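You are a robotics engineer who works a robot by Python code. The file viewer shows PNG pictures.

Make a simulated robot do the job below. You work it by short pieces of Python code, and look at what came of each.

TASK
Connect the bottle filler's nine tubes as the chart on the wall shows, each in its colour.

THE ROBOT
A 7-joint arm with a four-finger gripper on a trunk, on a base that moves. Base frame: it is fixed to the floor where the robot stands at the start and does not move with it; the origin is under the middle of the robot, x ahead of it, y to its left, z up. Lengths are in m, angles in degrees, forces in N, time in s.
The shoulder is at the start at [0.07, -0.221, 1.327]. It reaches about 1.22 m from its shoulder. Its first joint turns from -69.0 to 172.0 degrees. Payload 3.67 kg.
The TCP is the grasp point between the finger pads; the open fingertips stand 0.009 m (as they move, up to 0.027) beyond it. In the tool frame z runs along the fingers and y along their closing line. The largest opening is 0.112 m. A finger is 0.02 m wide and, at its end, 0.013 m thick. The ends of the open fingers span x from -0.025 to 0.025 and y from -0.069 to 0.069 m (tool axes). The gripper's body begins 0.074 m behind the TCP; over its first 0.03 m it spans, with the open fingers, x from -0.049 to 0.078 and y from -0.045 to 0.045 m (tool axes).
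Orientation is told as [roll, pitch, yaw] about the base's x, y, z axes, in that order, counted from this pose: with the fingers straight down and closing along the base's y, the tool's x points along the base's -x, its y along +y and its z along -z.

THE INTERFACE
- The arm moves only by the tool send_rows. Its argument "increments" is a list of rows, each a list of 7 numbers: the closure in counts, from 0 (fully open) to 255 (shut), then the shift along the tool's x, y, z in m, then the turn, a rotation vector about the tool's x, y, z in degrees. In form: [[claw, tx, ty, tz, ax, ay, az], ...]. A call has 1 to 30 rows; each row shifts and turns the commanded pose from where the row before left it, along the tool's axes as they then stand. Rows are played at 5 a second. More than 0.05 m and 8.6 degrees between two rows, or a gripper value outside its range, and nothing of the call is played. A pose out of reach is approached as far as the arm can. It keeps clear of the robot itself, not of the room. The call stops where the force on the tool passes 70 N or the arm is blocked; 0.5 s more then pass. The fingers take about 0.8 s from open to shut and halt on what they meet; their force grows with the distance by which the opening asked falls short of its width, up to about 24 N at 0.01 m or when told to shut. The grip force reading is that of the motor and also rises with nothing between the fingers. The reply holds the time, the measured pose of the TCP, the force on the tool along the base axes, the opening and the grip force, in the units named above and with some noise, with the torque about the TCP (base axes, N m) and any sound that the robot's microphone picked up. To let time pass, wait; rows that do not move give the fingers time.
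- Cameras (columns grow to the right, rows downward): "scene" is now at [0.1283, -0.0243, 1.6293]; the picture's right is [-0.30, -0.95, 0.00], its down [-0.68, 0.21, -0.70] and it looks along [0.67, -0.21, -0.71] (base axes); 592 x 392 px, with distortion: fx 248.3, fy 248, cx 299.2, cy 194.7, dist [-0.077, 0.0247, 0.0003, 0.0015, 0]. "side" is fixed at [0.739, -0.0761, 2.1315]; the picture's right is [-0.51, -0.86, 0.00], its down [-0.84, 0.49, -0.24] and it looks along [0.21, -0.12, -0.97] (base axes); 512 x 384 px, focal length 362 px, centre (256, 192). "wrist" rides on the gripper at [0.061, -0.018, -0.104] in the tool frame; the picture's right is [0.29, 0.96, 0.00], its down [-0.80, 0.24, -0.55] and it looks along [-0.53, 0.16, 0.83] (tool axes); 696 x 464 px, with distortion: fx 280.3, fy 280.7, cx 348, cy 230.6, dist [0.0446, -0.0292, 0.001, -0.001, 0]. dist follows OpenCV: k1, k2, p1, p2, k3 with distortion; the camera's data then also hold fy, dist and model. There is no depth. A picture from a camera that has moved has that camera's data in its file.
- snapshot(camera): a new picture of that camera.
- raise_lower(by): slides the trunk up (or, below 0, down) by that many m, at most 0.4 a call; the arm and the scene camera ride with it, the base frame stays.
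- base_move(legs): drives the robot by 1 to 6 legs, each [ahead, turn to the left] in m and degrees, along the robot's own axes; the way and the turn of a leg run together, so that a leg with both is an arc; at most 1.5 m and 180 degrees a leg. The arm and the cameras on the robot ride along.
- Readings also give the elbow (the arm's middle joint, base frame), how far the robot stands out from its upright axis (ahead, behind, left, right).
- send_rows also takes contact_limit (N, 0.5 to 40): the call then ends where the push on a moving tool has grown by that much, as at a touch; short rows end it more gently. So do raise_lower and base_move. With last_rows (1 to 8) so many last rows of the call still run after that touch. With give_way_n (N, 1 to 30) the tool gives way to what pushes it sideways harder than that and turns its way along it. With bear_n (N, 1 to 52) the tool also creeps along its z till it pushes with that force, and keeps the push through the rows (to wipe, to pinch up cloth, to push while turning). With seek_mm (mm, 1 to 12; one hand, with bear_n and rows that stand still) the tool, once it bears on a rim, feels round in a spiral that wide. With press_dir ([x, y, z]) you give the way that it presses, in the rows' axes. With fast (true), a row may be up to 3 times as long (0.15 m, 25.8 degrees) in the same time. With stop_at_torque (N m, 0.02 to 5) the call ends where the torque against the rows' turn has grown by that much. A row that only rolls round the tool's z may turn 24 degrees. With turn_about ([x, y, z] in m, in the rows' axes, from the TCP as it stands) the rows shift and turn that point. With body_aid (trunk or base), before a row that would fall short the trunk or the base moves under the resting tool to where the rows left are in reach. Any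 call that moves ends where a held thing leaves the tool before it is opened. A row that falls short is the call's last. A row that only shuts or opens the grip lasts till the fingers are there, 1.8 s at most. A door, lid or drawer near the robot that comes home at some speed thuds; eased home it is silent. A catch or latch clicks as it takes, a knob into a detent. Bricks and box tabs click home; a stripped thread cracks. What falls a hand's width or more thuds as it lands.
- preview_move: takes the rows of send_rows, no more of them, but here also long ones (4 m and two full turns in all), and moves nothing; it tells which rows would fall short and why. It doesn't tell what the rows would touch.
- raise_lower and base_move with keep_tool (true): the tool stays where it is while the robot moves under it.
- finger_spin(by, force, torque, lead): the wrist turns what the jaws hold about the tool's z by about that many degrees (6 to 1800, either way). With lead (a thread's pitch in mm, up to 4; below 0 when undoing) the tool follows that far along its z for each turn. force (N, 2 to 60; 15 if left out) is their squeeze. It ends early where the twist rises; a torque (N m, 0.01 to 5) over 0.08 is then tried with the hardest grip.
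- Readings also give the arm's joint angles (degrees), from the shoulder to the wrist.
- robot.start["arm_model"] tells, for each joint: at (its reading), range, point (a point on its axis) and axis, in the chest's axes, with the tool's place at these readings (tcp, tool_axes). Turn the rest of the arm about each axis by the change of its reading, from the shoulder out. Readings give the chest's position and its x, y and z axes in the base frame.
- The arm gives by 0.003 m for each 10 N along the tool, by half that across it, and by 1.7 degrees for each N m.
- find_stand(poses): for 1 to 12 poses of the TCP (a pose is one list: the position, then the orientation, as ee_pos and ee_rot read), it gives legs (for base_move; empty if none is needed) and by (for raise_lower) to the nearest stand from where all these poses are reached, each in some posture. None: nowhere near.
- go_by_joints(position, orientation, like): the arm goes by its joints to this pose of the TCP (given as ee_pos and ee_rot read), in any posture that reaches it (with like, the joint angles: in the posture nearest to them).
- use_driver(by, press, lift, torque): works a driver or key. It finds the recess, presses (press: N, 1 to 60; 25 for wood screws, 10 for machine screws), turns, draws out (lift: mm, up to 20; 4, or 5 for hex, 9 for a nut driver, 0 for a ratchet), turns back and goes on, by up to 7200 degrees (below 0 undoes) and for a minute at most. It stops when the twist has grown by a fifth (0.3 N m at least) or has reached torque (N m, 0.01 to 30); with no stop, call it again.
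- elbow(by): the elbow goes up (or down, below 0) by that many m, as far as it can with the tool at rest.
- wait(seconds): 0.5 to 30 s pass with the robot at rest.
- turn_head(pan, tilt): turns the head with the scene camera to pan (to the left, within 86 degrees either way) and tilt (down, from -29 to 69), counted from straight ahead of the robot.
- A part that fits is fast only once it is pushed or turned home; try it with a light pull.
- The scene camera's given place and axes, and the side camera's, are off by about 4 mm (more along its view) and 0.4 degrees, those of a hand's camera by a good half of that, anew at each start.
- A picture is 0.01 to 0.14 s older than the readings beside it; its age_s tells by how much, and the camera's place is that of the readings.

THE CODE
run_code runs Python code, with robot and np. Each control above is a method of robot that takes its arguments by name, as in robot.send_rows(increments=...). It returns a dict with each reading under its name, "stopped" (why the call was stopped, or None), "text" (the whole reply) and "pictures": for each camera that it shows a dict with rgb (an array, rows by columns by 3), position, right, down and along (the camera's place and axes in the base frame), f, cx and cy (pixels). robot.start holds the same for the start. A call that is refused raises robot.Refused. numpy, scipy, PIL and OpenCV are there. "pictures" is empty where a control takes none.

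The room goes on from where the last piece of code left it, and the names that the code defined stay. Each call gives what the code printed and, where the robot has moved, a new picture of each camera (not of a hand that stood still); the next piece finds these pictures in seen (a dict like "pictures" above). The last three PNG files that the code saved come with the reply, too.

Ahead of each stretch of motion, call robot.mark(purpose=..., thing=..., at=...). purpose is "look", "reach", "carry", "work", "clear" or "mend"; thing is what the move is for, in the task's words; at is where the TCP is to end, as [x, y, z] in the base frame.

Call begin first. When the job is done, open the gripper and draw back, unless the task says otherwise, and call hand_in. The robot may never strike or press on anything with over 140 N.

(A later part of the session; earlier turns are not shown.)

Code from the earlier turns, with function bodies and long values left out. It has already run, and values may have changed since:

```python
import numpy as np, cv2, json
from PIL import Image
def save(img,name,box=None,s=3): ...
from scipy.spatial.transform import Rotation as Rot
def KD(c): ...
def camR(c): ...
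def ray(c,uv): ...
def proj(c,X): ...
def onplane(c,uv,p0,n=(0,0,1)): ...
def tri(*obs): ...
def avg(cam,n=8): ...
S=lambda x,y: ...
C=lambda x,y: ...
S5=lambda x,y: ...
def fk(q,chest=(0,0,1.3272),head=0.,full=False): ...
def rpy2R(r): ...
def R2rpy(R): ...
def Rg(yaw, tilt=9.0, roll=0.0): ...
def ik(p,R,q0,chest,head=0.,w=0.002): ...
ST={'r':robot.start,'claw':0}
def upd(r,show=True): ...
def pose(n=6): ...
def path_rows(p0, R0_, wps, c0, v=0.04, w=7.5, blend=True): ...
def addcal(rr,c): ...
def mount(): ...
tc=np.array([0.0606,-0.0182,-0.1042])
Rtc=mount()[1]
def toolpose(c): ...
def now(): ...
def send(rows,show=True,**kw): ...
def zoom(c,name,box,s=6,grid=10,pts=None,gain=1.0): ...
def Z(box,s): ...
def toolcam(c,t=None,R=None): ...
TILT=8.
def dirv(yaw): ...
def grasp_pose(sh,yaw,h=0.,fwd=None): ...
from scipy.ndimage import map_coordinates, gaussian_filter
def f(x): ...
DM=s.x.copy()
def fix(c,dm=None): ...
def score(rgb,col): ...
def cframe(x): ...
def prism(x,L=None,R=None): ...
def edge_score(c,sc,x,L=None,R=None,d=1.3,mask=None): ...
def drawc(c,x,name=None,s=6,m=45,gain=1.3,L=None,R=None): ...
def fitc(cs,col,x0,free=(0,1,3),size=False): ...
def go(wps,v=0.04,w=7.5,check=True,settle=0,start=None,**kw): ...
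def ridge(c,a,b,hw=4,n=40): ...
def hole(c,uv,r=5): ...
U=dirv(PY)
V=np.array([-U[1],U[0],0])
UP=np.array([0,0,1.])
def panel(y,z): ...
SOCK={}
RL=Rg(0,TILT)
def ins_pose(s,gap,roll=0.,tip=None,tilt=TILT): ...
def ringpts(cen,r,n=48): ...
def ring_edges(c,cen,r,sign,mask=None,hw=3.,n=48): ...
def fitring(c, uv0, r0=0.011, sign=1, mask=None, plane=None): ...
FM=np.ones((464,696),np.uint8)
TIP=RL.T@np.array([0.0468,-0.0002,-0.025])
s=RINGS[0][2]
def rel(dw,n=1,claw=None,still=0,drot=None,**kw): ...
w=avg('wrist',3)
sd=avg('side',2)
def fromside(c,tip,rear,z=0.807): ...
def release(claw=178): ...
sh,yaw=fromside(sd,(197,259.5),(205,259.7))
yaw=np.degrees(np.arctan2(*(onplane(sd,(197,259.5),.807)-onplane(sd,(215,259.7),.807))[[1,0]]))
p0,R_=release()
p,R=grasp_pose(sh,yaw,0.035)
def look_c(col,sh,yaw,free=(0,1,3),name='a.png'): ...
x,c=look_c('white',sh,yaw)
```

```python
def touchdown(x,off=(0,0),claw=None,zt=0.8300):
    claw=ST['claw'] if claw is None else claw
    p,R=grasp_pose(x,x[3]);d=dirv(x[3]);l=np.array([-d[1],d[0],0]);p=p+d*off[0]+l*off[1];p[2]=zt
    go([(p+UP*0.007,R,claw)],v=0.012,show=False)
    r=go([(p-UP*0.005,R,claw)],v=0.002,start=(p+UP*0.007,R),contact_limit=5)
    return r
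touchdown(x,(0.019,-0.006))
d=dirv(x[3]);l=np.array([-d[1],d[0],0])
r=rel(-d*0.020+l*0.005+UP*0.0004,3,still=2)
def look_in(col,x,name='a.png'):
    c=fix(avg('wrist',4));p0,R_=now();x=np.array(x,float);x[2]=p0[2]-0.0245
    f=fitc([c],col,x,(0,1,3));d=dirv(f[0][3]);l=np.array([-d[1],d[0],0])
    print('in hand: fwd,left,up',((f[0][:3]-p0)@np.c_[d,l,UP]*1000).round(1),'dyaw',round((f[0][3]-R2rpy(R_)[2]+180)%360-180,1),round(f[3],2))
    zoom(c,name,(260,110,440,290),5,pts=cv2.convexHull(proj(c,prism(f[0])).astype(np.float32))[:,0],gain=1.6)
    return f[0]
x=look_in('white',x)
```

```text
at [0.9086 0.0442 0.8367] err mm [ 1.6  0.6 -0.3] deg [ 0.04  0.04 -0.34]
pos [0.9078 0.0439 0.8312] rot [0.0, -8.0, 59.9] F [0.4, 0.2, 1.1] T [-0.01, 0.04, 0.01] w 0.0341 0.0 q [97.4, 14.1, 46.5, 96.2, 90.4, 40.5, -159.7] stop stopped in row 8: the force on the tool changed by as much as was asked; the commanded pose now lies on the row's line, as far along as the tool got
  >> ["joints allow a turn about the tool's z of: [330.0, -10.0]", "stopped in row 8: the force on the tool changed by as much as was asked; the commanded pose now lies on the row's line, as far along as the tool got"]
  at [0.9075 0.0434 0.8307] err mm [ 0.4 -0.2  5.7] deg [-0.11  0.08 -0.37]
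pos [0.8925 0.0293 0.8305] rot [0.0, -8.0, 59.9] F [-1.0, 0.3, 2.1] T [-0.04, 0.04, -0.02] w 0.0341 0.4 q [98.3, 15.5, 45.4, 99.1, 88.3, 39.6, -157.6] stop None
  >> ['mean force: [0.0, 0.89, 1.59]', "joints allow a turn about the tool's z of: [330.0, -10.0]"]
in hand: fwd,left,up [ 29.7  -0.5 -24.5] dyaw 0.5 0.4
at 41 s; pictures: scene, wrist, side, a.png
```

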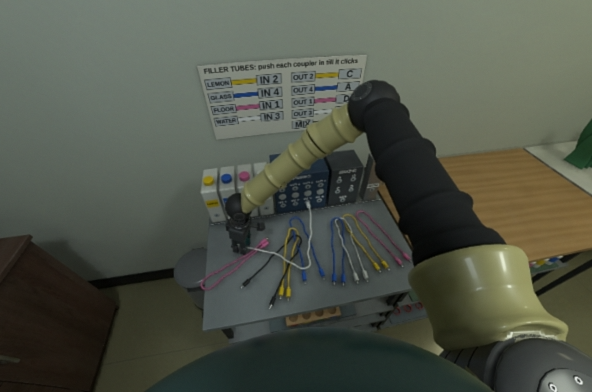

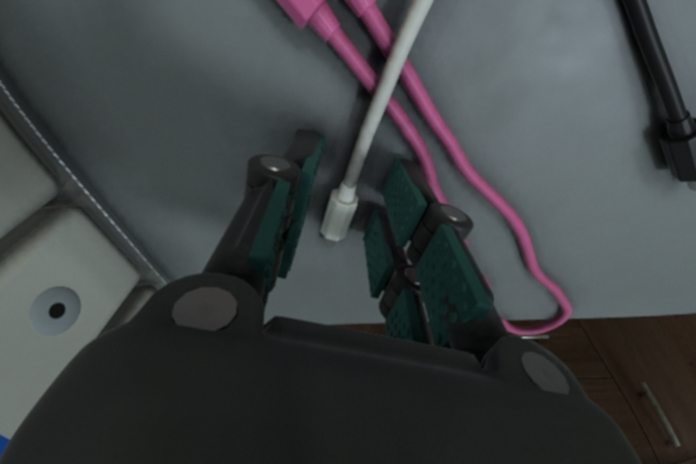

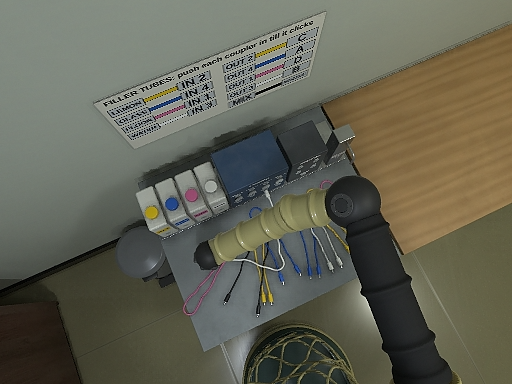

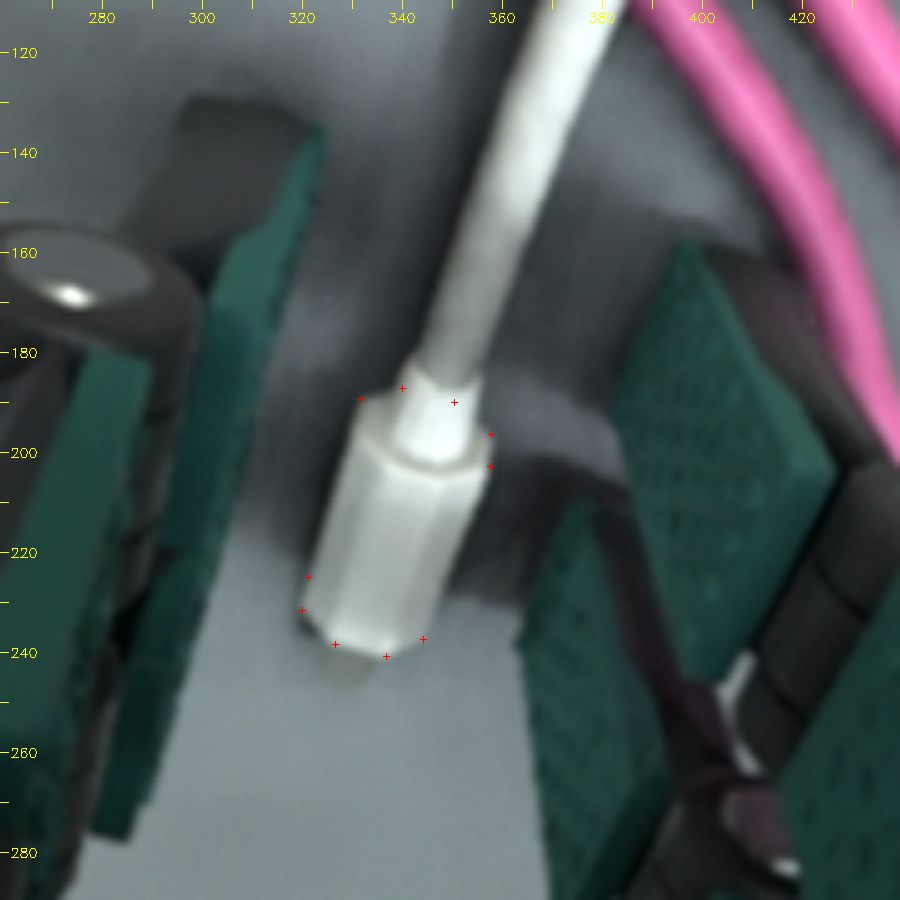

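```python
p0,R_=now();t=R_.T@(-d*0.0088)
r=send([[203,0,0,0,0,0,0],[203]+list(t/2)+[0,0,0],[203]+list(t/2)+[0,0,0],[203,0,0,0,0,0,0],[255,0,0,0,0,0,0],[255,0,0,0,0,0,0]])
def in_hand(col,name='a.png',h=-0.025):
    c=avg('wrist',4);Lc=toolcam(c,RL@(tc+DM[:3]),RL@Rtc@Rot.from_rotvec(DM[3:6]).as_matrix())
    sc=gaussian_filter(score(c['rgb'],col) if col!='white' else np.log(c['rgb'].astype(float).mean(2)+5),0.6)
    xs=np.arange(0.024,0.050,0.0002);v=0
    for y in (0.0015,0.0025):
        uv=proj(Lc,np.c_[xs,np.full(len(xs),y),np.full(len(xs),h+0.007)]);v=v+map_coordinates(sc,[uv[:,1],uv[:,0]],order=1)
    f=xs[np.gradient(v).argmin()];print('shoulder fwd mm',round(f*1000,1))
    x=[f,0,h,0,0,0]
    zoom(c,name,(290,180,380,290),8,pts=np.vstack([cv2.convexHull(proj(Lc,prism(x)).astype(np.float32))[:,0],proj(Lc,[f+0.0103,0,h])]),gain=1.9)
    return f,c
f,cg=in_hand('white')
```

```text
pos [0.8894 0.0214 0.8317] rot [0.1, -8.0, 59.9] F [-0.1, -1.3, 0.3] T [-0.01, 0.0, -0.03] w 0.014 23.8 q [98.6, 16.2, 45.0, 100.1, 87.7, 39.4, -157.3] stop None
  >> ['mean force: [0.03, -0.04, 0.29]', "joints allow a turn about the tool's z of: [330.0, -10.0]"]
shoulder fwd mm 35.2
at 43 s; pictures: scene, wrist, side, a.png
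```

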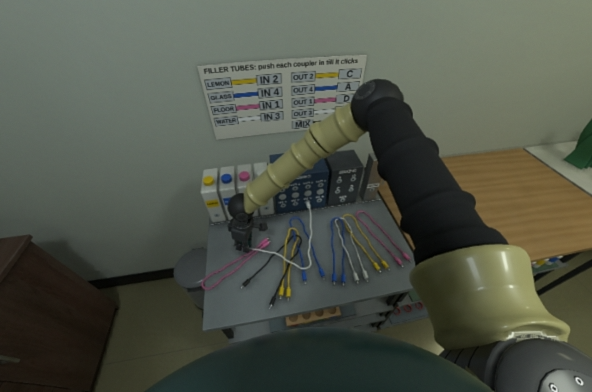

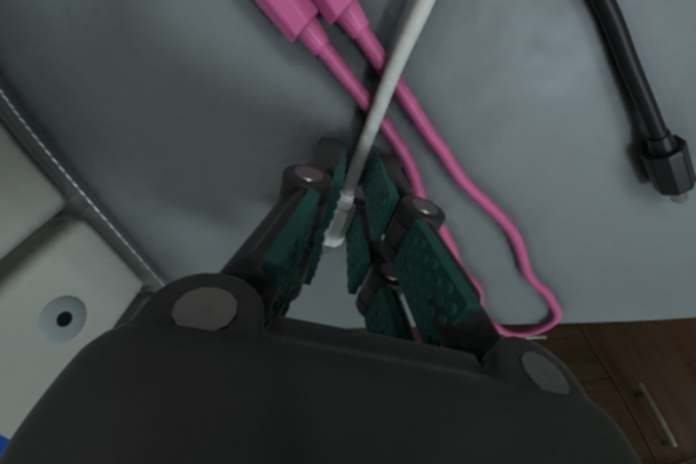

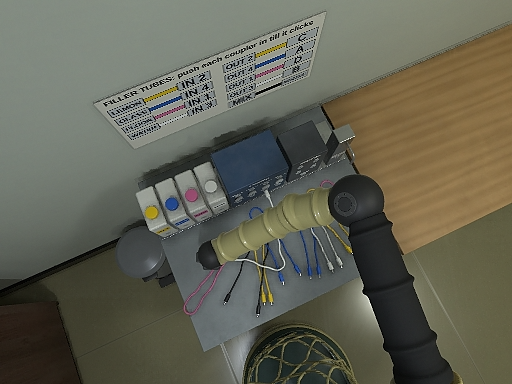

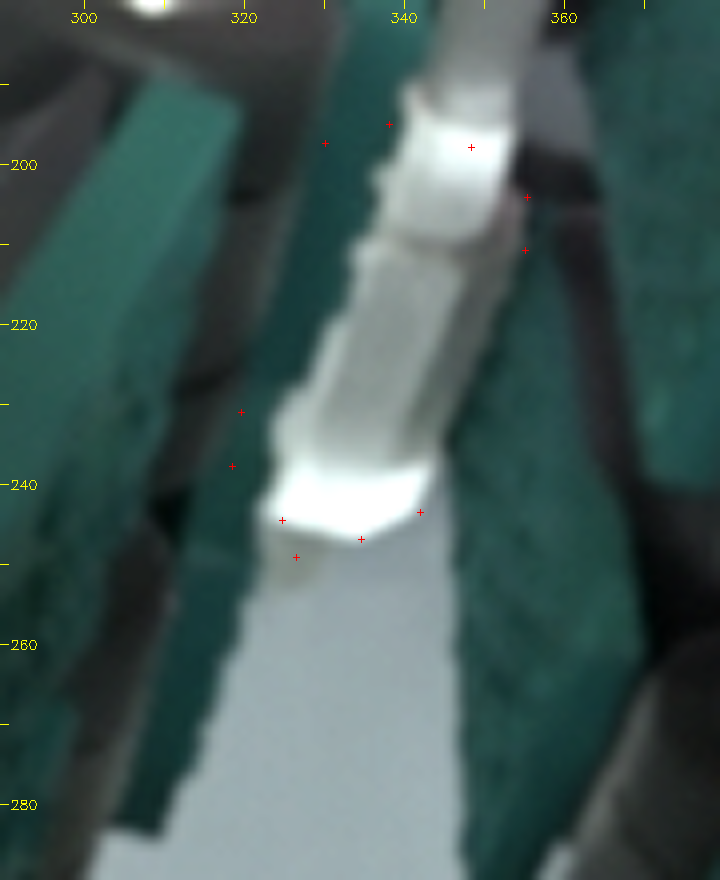

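```python
SOCK.update({'WATER':panel(-0.1005,0.853),'FLOOR':panel(-0.0335,0.853),'GLASS':panel(0.0335,0.853),'LEMON':panel(0.1005,0.853),'IN1':panel(-0.1685,0.8535),'IN2':panel(-0.2205,0.8535),'IN4':panel(-0.3245,0.8535),'MIX':panel(-0.428,0.8342),'C':panel(-0.3986,0.8913)})
def settip(f,h=-0.025):
    global TIP
    TIP=RL.T@np.array([f+0.013,-0.0002,h])
def carry(name,via,tilt=9.5,roll=0.,gap=0.024,v=0.03,thing=''):
    s=SOCK[name];p,R=ins_pose(s,gap,roll,tilt=tilt)
    robot.mark(purpose='carry',thing=thing+' tube coupler to '+name,at=[float(a) for a in ins_pose(s,-0.013,roll,tilt=tilt)[0]])
    p0,R_=now()
    wps=[(p0+UP*0.04,R_,255)]+[(np.array(a,float),R if y is None else Rg(y,TILT),255) for a,y in via]+[(p-U*0.012+UP*0.012,R,255),(p,R,255)]
    return go(wps,v=v,settle=2)
def sight(name,col,sign=None):
    sign=sign or (-1 if name in('WATER','FLOOR','GLASS','LEMON') else 1)
    f,c0=in_hand(col,None);c=fix(c0);s0=SOCK[name]
    # coarse search for the ring
    g=gaussian_filter(c['rgb'].astype(float).mean(2),0.8);best=(-1e9,None)
    for a in np.arange(-.008,.0081,.001):
        for b in np.arange(-.008,.0081,.001):
            cen=s0+a*V+b*UP;i_=proj(c,ringpts(cen,0.0100,24));o_=proj(c,ringpts(cen,0.0128,24));h_=proj(c,ringpts(cen,0.0015,8))
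            val=lambda Q:map_coordinates(g,[Q[:,1],Q[:,0]],order=1);m=map_coordinates(FM,[o_[:,1],o_[:,0]],order=0)*map_coordinates(FM,[i_[:,1],i_[:,0]],order=0)
            sc_=sign*((val(i_)-val(o_))*m).sum()/24+0.5*((val(i_)*m).sum()/max(m.sum(),1)-val(h_).mean())
            if sc_>best[0]: best=(sc_,cen)
    cen,rr,E=fitring(c,proj(c,best[1]),r0=0.01135,sign=sign,mask=FM,plane=s0)
    p0,R_=now();print(name,'seen',cen,'r',round(rr*1000,2),len(E),'vs stored',((cen-s0)@np.c_[V,UP]*1000).round(1),'tip-socket',((p0+R_@TIP-cen)@np.c_[U,V,UP]*1000).round(1))
    Lc=toolcam(c0,RL@(tc+DM[:3]),RL@Rtc@Rot.from_rotvec(DM[3:6]).as_matrix());h=(RL@TIP)[2]
    zoom(c,'a.png',(280,185,380,335),7,pts=np.vstack([E,proj(c,cen),cv2.convexHull(proj(Lc,prism([f,0,h,0,0,0])).astype(np.float32))[:,0],proj(Lc,[f+0.0103,0,h])]),gain=1.8)
    return cen
settip(f)
r=carry('WATER',[([0.90,-0.03,0.90],25)],thing='white')
s=sight('WATER','white')
```

```text
pos [ 0.9478 -0.0921  0.8789] rot [-0.3, -9.8, -6.2] F [-0.9, 0.5, -0.4] T [-0.03, -0.01, 0.01] w 0.014 23.4 q [104.0, 22.8, 42.2, 100.6, 84.2, 45.3, -95.3] stop None
  >> ['mean force: [0.64, 0.06, 0.01]', "joints allow a turn about the tool's z of: [270.0, -70.0]"]
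  at [ 0.9479 -0.0922  0.8782] err mm [-0.1 -0.3  1.5] deg [-0.37 -0.31  0.24]
shoulder fwd mm 49.8
WATER seen [ 1.0205 -0.0994  0.8547] r 11.2 21 vs stored [1.1 1.7] tip-socket [-24.   -1.3   0. ]
at 47 s; pictures: scene, wrist, side, a.png
```

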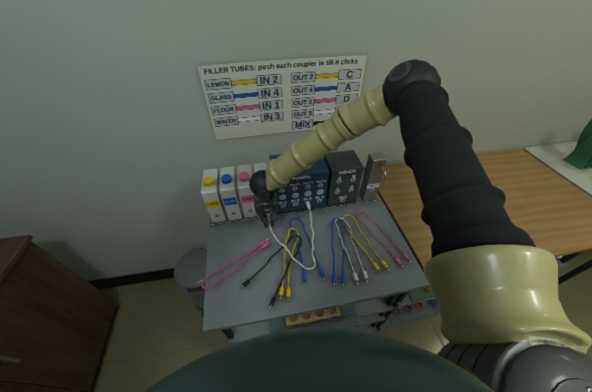

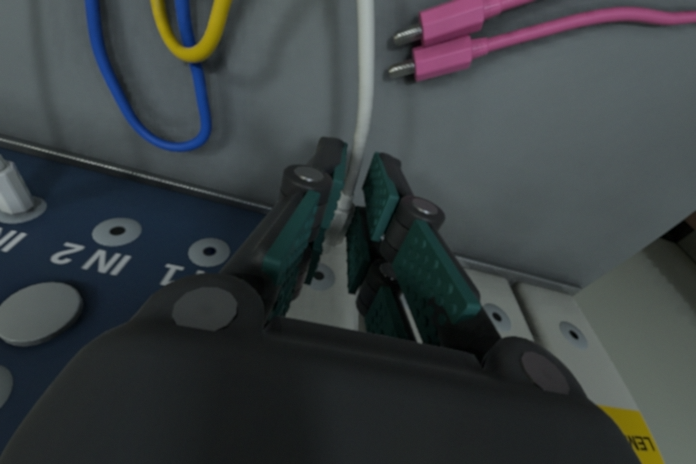

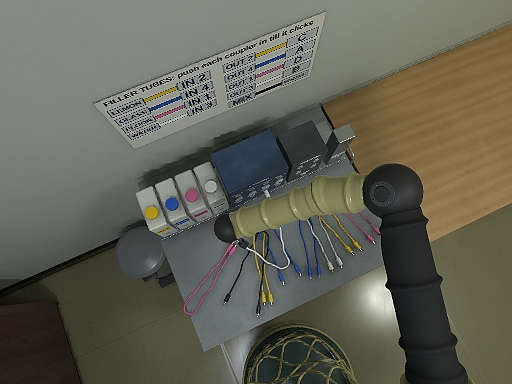

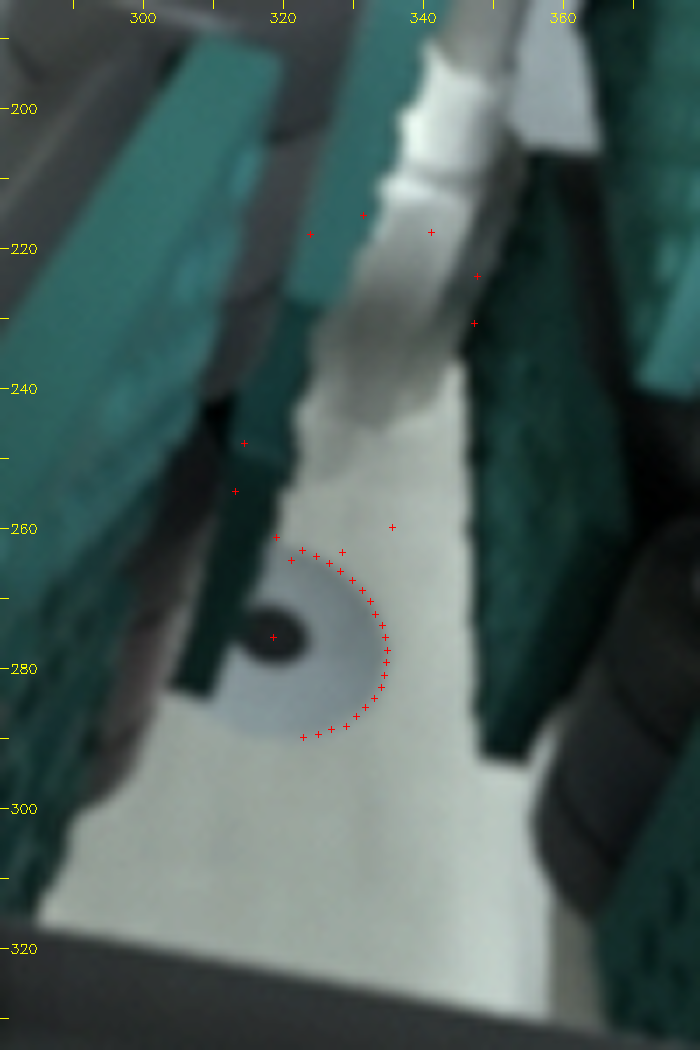

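```python
import re
def meanF(r):
    m=re.search(r'mean force: \[(.*?)\]',r['text']);return np.array([float(a) for a in m.group(1).split(',')]) if m else np.array(r['contact_force'])
def depth(s):
    p0,R_=now();return ((p0+R_@TIP-s)@np.c_[U,V,UP]*1000).round(1)
def insert(name,s,thing='',lim=15,bias=(0,0)):
    p0,R_=now();e=s+bias[0]*V+bias[1]*UP-(p0+R_@TIP)
    robot.mark(purpose='work',thing=thing+' tube coupler into '+name,at=[float(a) for a in p0+e+U*0.013])
    t=R_.T@(e-U*0.005);t2=R_.T@U
    r=send([[255]+[float(a) for a in t*k]+[0,0,0] for k in (0.35,0.4,0.25)],show=False)
    r=send([[255]+[float(a) for a in t2*0.002]+[0,0,0]]*12,contact_limit=lim)
    print('depth',depth(s))
    return r
def pull(s,name='a.png'):
    F=np.array(ST['r']['contact_force'])@U
    r=rel(-U*max(0.0018,(4.0-F)/3400),1,still=3,show=False);F=meanF(r)
    print('pull',F@np.c_[U,V,UP],'depth',depth(s),[l for l in r['text'].split('\n') if 'heard' in l])
    zoom(avg('wrist',3),name,(290,200,370,290),8,gain=1.8)
    return F@U
r=insert('WATER',s,'white')
if 'snap' in r['text']: pull(s)
```

```text
pos [ 0.9857 -0.0943  0.8774] rot [-0.5, -9.5, -6.1] F [-2.0, 0.6, -0.4] T [0.05, 0.05, -0.01] w 0.014 23.8 q [102.6, 22.1, 43.3, 94.8, 88.8, 45.9, -101.8] stop stopped in row 12: the force on the tool changed by as much as was asked; the commanded pose now lies on the row's line, as far along as the tool got
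  >> ["joints allow a turn about the tool's z of: [270.0, -70.0]", 'heard: snap', "stopped in row 12: the force on the tool changed by as much as was asked; the commanded pose now lies on the row's line, as far along as the tool got"]
depth [12.9 -0.  -1.7]
pull [ 0.9898 -2.0297  0.14  ] depth [13.8  1.1 -2.3] []
at 52 s; pictures: scene, wrist, side, a.png
```

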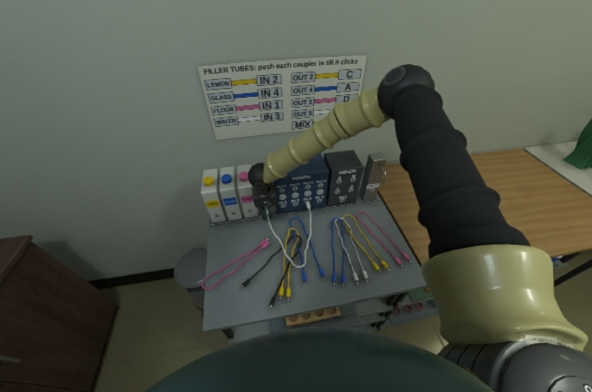

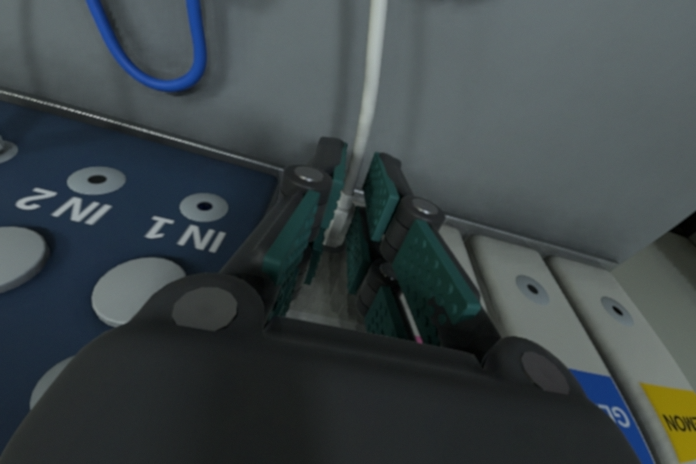

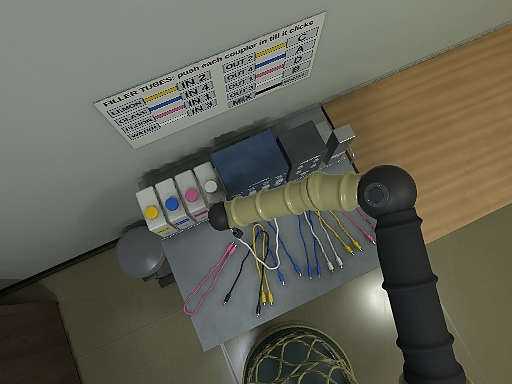

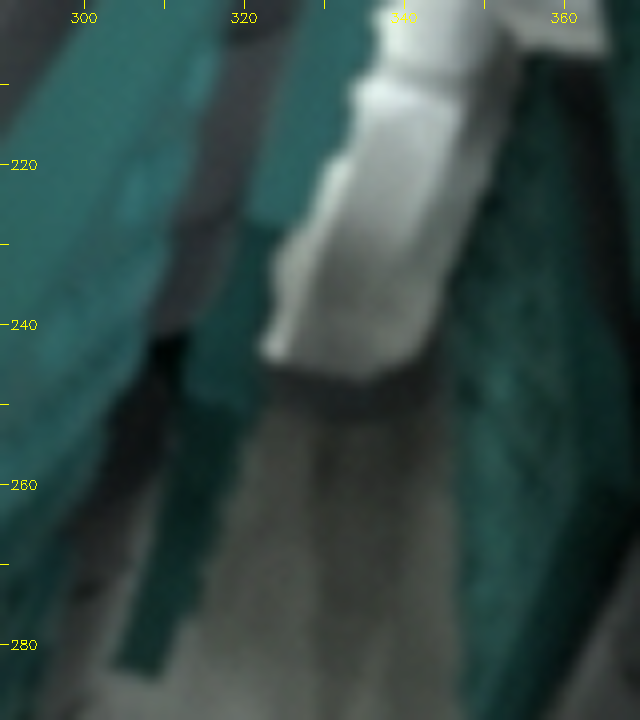

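```python
r=rel(-U*0.0013,1,still=3,show=False);print(meanF(r)@np.c_[U,V,UP],depth(s),r['text'][-200:])
SOCK['WATER']=(SOCK['WATER']+s)/2
def topview(cs,name,x=(0.6,1.06),y=(-0.3,0.22),z=0.803,ppm=2400,gain=1.3,pts=None):
    xs=x[1]-(np.arange(int((x[1]-x[0])*ppm))+.5)/ppm;ys=y[1]-(np.arange(int((y[1]-y[0])*ppm))+.5)/ppm
    X,Y=np.meshgrid(xs,ys,indexing='ij');Pw=np.c_[X.ravel(),Y.ravel(),np.full(X.size,z)];out=[]
    for c in cs:
        K,D=KD(c);Xc=(Pw-c['position'])@camR(c);a=Xc[:,0]/Xc[:,2];b=Xc[:,1]/Xc[:,2];r2=a*a+b*b;k=1+D[0]*r2+D[1]*r2*r2
        u=K[0,0]*(a*k+2*D[2]*a*b+D[3]*(r2+2*a*a))+K[0,2];v=K[1,1]*(b*k+D[2]*(r2+2*b*b)+2*D[3]*a*b)+K[1,2];u[(Xc[:,2]<0.01)|(r2>2.6)]=-99
        img=cv2.remap(np.clip(c['rgb']*gain,0,255).astype(np.uint8),u.reshape(X.shape).astype(np.float32),v.reshape(X.shape).astype(np.float32),cv2.INTER_CUBIC)
        for xx in np.arange(np.ceil(x[0]/.05)*.05,x[1],.05):
            Y_=int((x[1]-xx)*ppm);cv2.line(img,(0,Y_),(10,Y_),(255,255,0),1);cv2.putText(img,'%.2f'%xx,(12,Y_+4),0,.45,(255,255,0),1)
        for yy in np.arange(np.ceil(y[0]/.05)*.05,y[1],.05):
            X_=int((y[1]-yy)*ppm);cv2.line(img,(X_,0),(X_,10),(255,255,0),1);cv2.putText(img,'%.2f'%yy,(X_-18,24),0,.45,(255,255,0),1)
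        if pts is not None:
            for p in np.atleast_2d(pts): cv2.drawMarker(img,(int((y[1]-p[1])*ppm),int((x[1]-p[0])*ppm)),(255,0,0),cv2.MARKER_CROSS,7,1)
        out.append(img)
    Image.fromarray(np.hstack(out)).save(name)
    return lambda u,v:np.array([x[1]-v/ppm,y[1]-u/ppm,z])
sd=avg('side',2);scn=avg('scene',4)
tv=topview([fix(cg),sd],'a.png',x=(0.72,0.96),y=(-0.12,0.2),ppm=2400)
tv=topview([sd,scn],'b.png',x=(0.6,1.06),y=(-0.35,0.22),ppm=1400)
```

```text
[ 4.2598 -1.3191 -0.1   ] [13.7  0.4 -1.6] -0.2]
stands out: [0.821, 0.28, 0.3, 0.488]
chest position: [0.2012, -0.0009, 1.3304]
chest axes: [[1.0, -0.0027, -0.0005], [0.0027, 1.0, 0.0004], [0.0005, -0.0004, 1.0]]
head pan, tilt: [-17.3, 45.5]
at 53 s; pictures: scene, wrist, side, a.png, b.png
```

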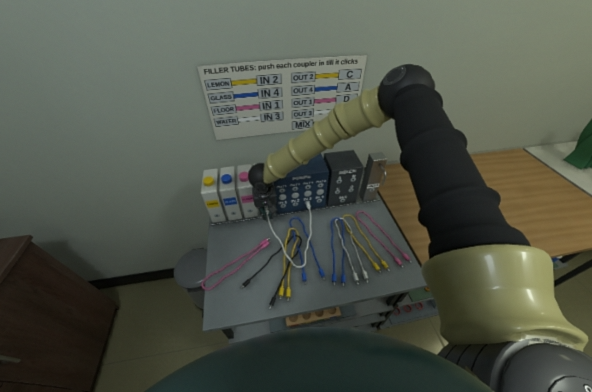

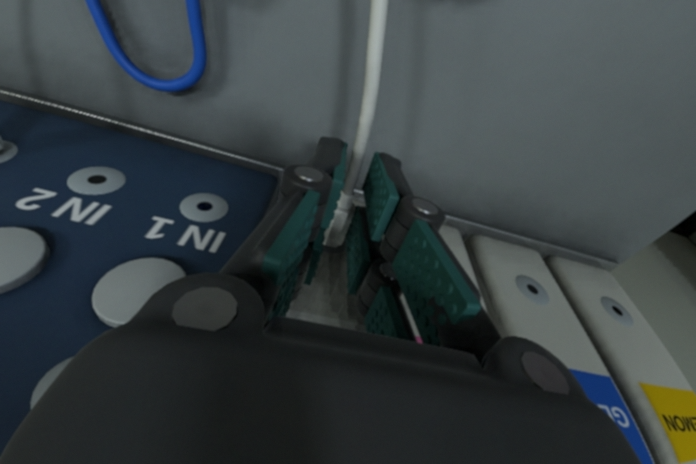

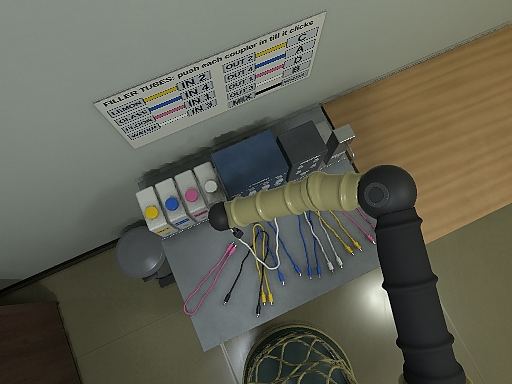

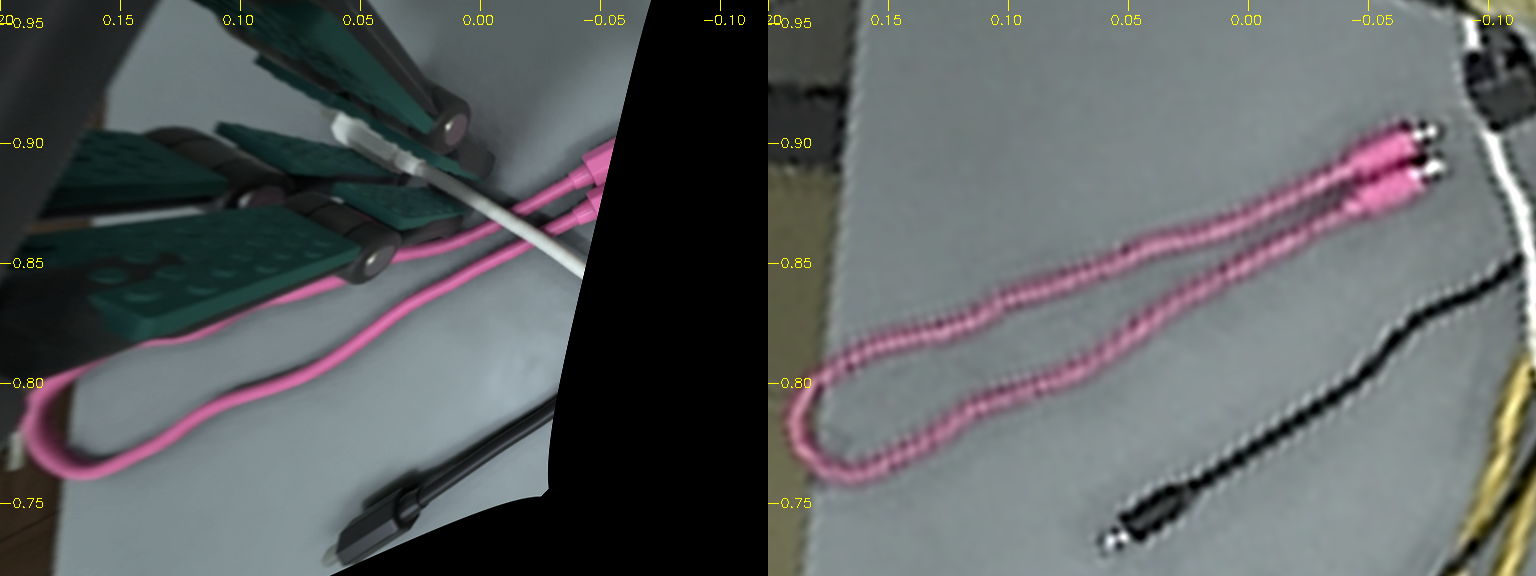

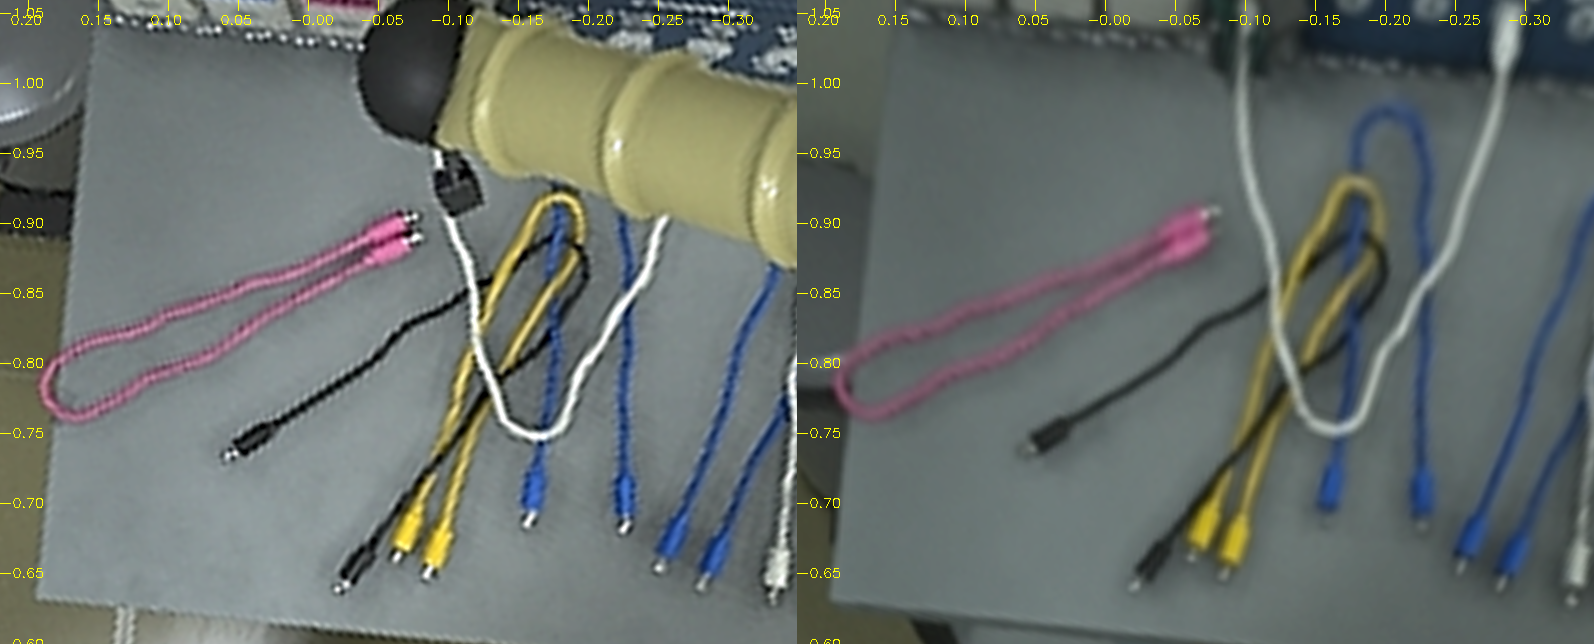

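```python
p0,R_=release()
yaw=-60.;d=dirv(yaw);l=np.array([-d[1],d[0],0])
a=np.array([0.8245,0.040,0.830])-l*0.002;R=Rg(yaw,TILT)
robot.mark(purpose='reach',thing='pink tube, near leg',at=[float(k) for k in a])
r=go([(p0-U*0.012+UP*0.03,R_,178),(p0-U*0.06+UP*0.05,R_,185),(a+UP*0.04,R,220),(a+UP*0.009,R,220)],v=0.03,settle=1)
c=fix(avg('wrist',3));zoom(c,'a.png',(220,70,480,330),4,gain=1.4)
```

```text
pos [0.8211 0.0406 0.8412] rot [0.2, -8.2, -59.6] F [-1.0, -0.1, -0.5] T [0.0, -0.01, 0.0] w 0.016 0.0 q [99.3, 9.6, 46.2, 105.5, 83.1, 54.2, -24.3] stop None
  >> ["joints allow a turn about the tool's z of: [200.0, -140.0]"]
  at [0.8197 0.0401 0.8388] err mm [-3.   1.1 -0.2] deg [-0.04 -0.33  0.27]
at 56 s; pictures: scene, wrist, side, a.png
```

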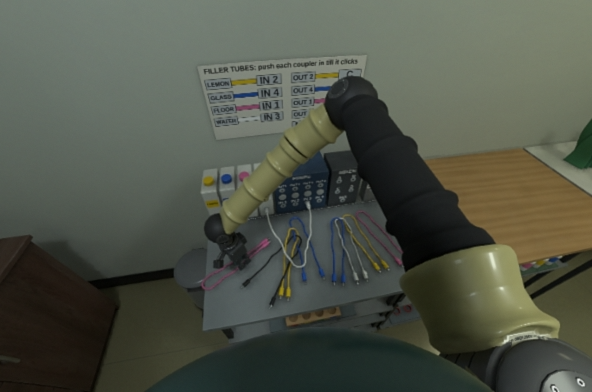

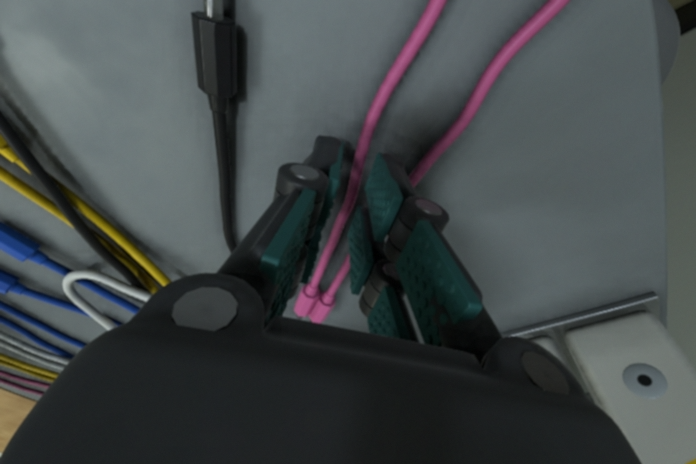

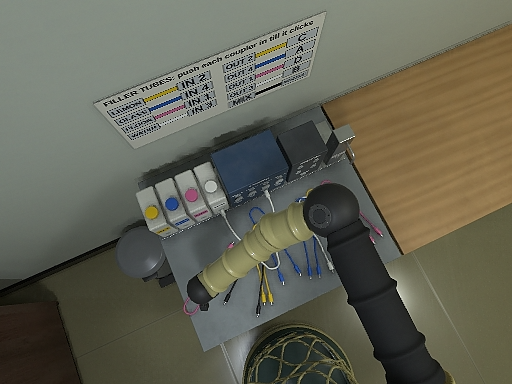

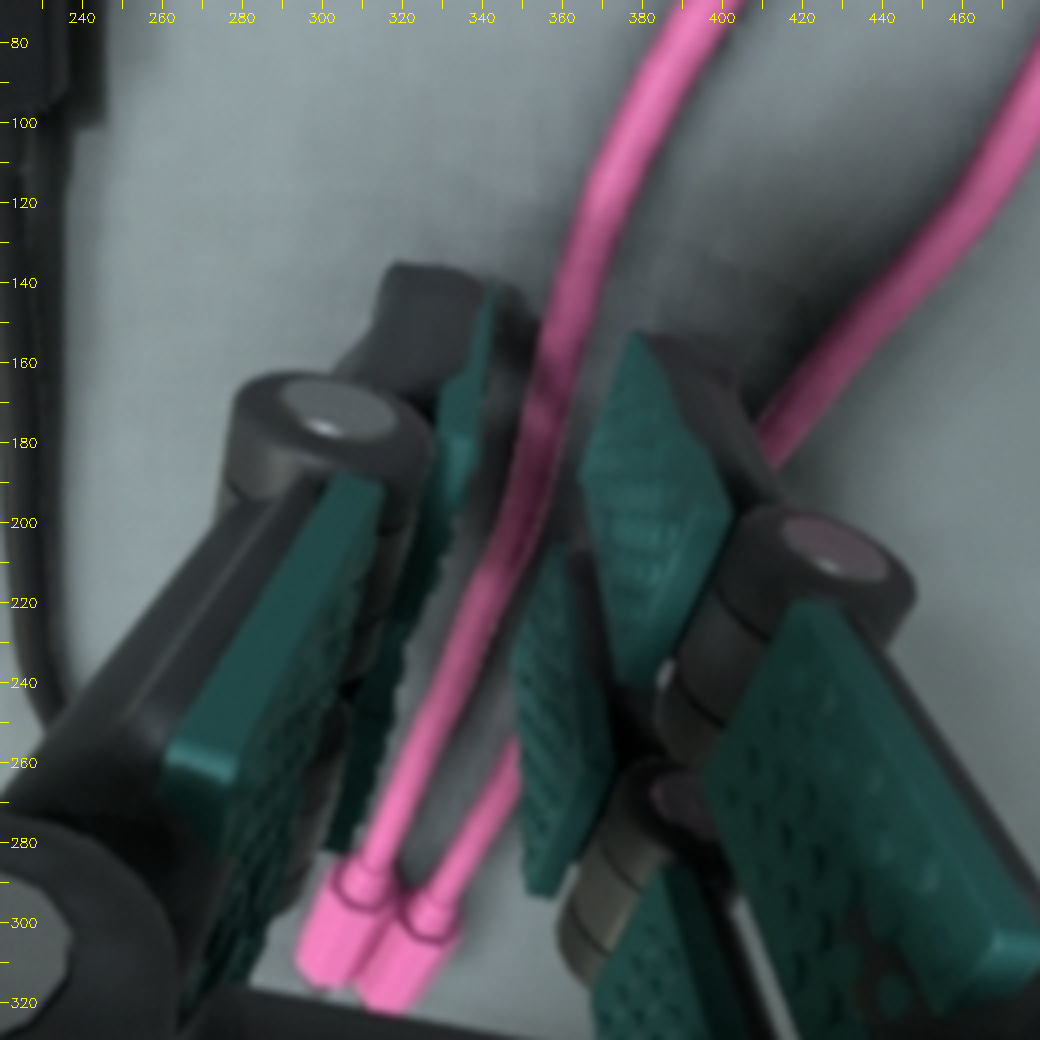

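```python
p0,R_=now();b=p0+l*0.002;b[2]=0.8305
r=go([(b-UP*0.004,R_,220)],v=0.002,contact_limit=5)
r=rel(-l*0.030+UP*0.0006,4,still=2)
c=fix(avg('wrist',3));zoom(c,'a.png',(220,70,480,330),4,gain=1.4)
sd=avg('side',2);tv=topview([c,sd],'b.png',x=(0.72,0.96),y=(-0.12,0.2),ppm=2400)
```

```text
pos [0.8224 0.0408 0.83  ] rot [0.2, -8.1, -60.2] F [-0.9, 0.0, 1.2] T [0.03, 0.04, -0.02] w 0.016 0.0 q [98.4, 9.3, 45.9, 104.5, 82.9, 53.9, -24.2] stop stopped in row 8: the force on the tool changed by as much as was asked; the commanded pose now lies on the row's line, as far along as the tool got
  >> ["joints allow a turn about the tool's z of: [200.0, -140.0]", "stopped in row 8: the force on the tool changed by as much as was asked; the commanded pose now lies on the row's line, as far along as the tool got"]
  at [0.8224 0.0403 0.8306] err mm [ 0.9 -0.7  4.1] deg [ 0.03  0.03 -0.5 ]
pos [0.7968 0.0267 0.8312] rot [0.4, -8.1, -60.2] F [0.2, 1.5, 2.1] T [0.05, -0.04, 0.02] w 0.016 0.7 q [99.2, 10.4, 44.8, 108.7, 80.1, 53.4, -20.4] stop None
  >> ['mean force: [0.07, 0.28, 1.03]', "joints allow a turn about the tool's z of: [200.0, -150.0]"]
at 61 s; pictures: scene, wrist, side, a.png, b.png
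```

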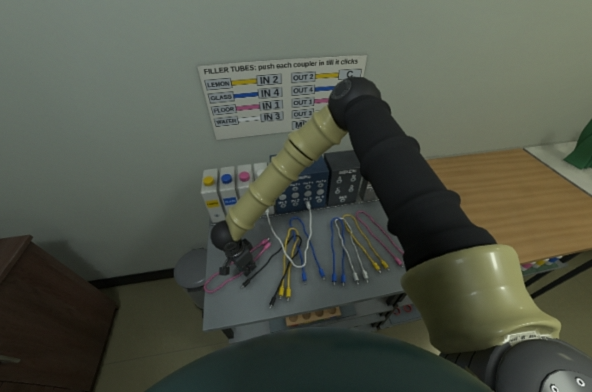

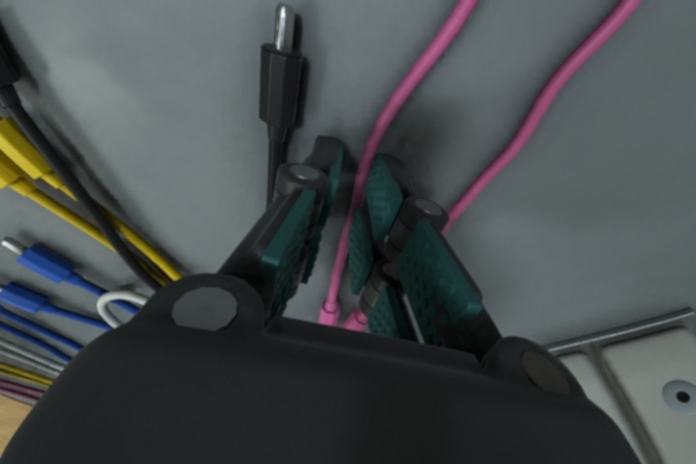

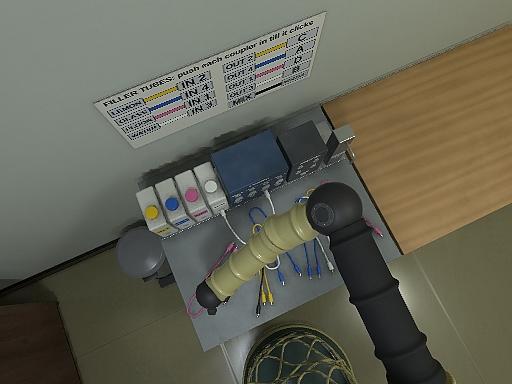

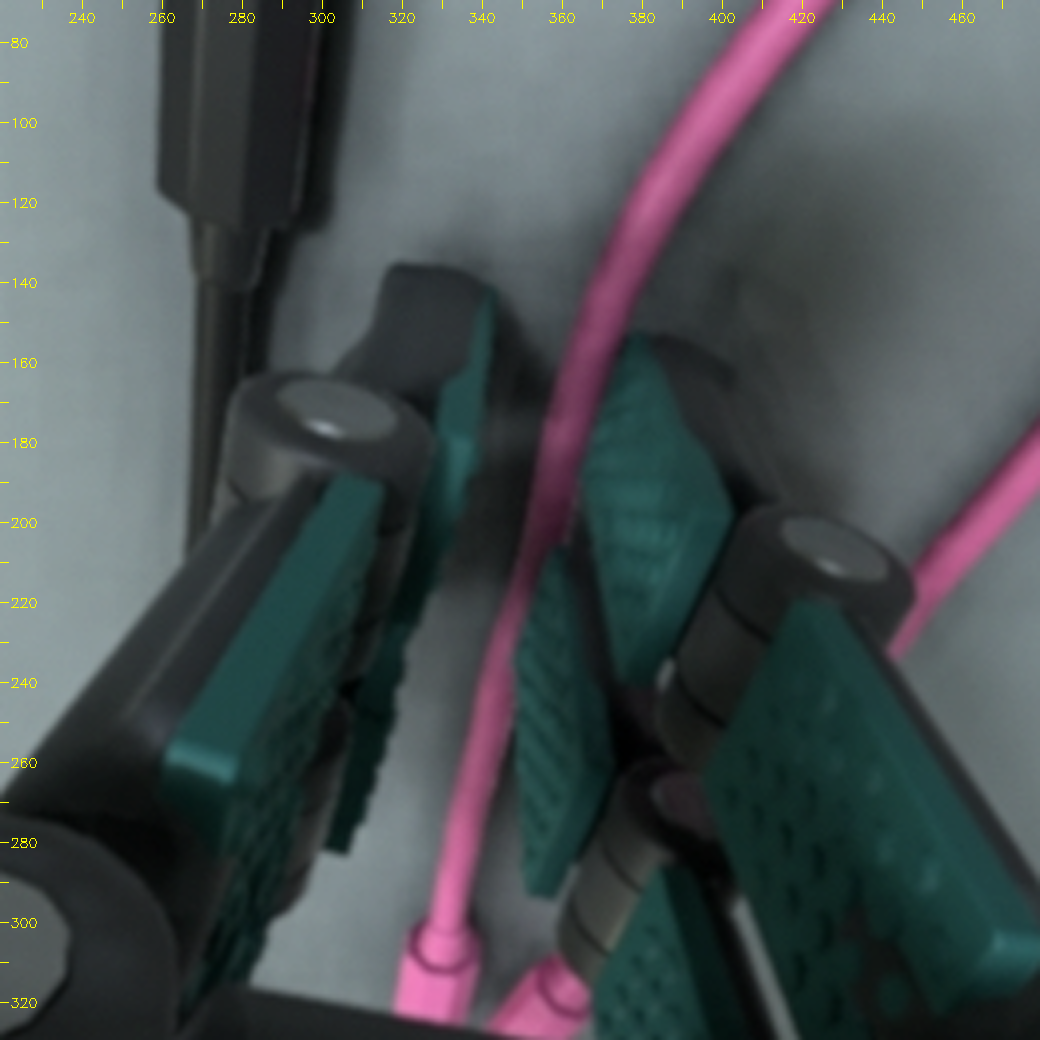

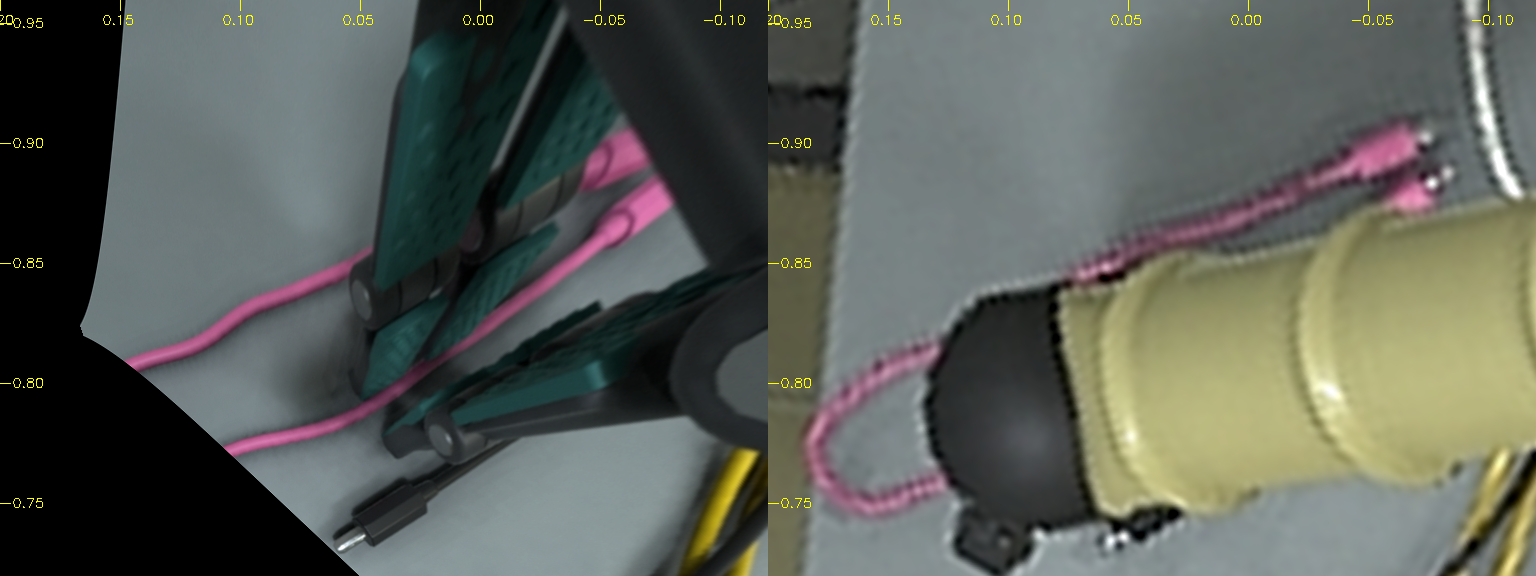

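```python
robot.mark(purpose='reach',thing='pink tube coupler',at=[0.85,-0.05,0.83])
r=rel(d*0.058-l*0.001+UP*0.0003,6,still=2)
c=fix(avg('wrist',3));zoom(c,'a.png',(220,70,480,330),4,gain=1.4)
sd=avg('side',2);tv=topview([c,sd],'b.png',x=(0.72,0.96),y=(-0.16,0.16),ppm=2400)
```

```text
pos [ 0.8247 -0.025   0.8318] rot [0.4, -8.0, -60.3] F [-0.5, 0.7, 0.4] T [0.03, -0.05, 0.0] w 0.016 0.1 q [100.3, 15.0, 42.6, 108.2, 80.4, 51.6, -25.7] stop None
  >> ['mean force: [-0.35, 0.24, 1.4]', "joints allow a turn about the tool's z of: [210.0, -140.0]"]
at 62 s; pictures: scene, wrist, side, a.png, b.png
```

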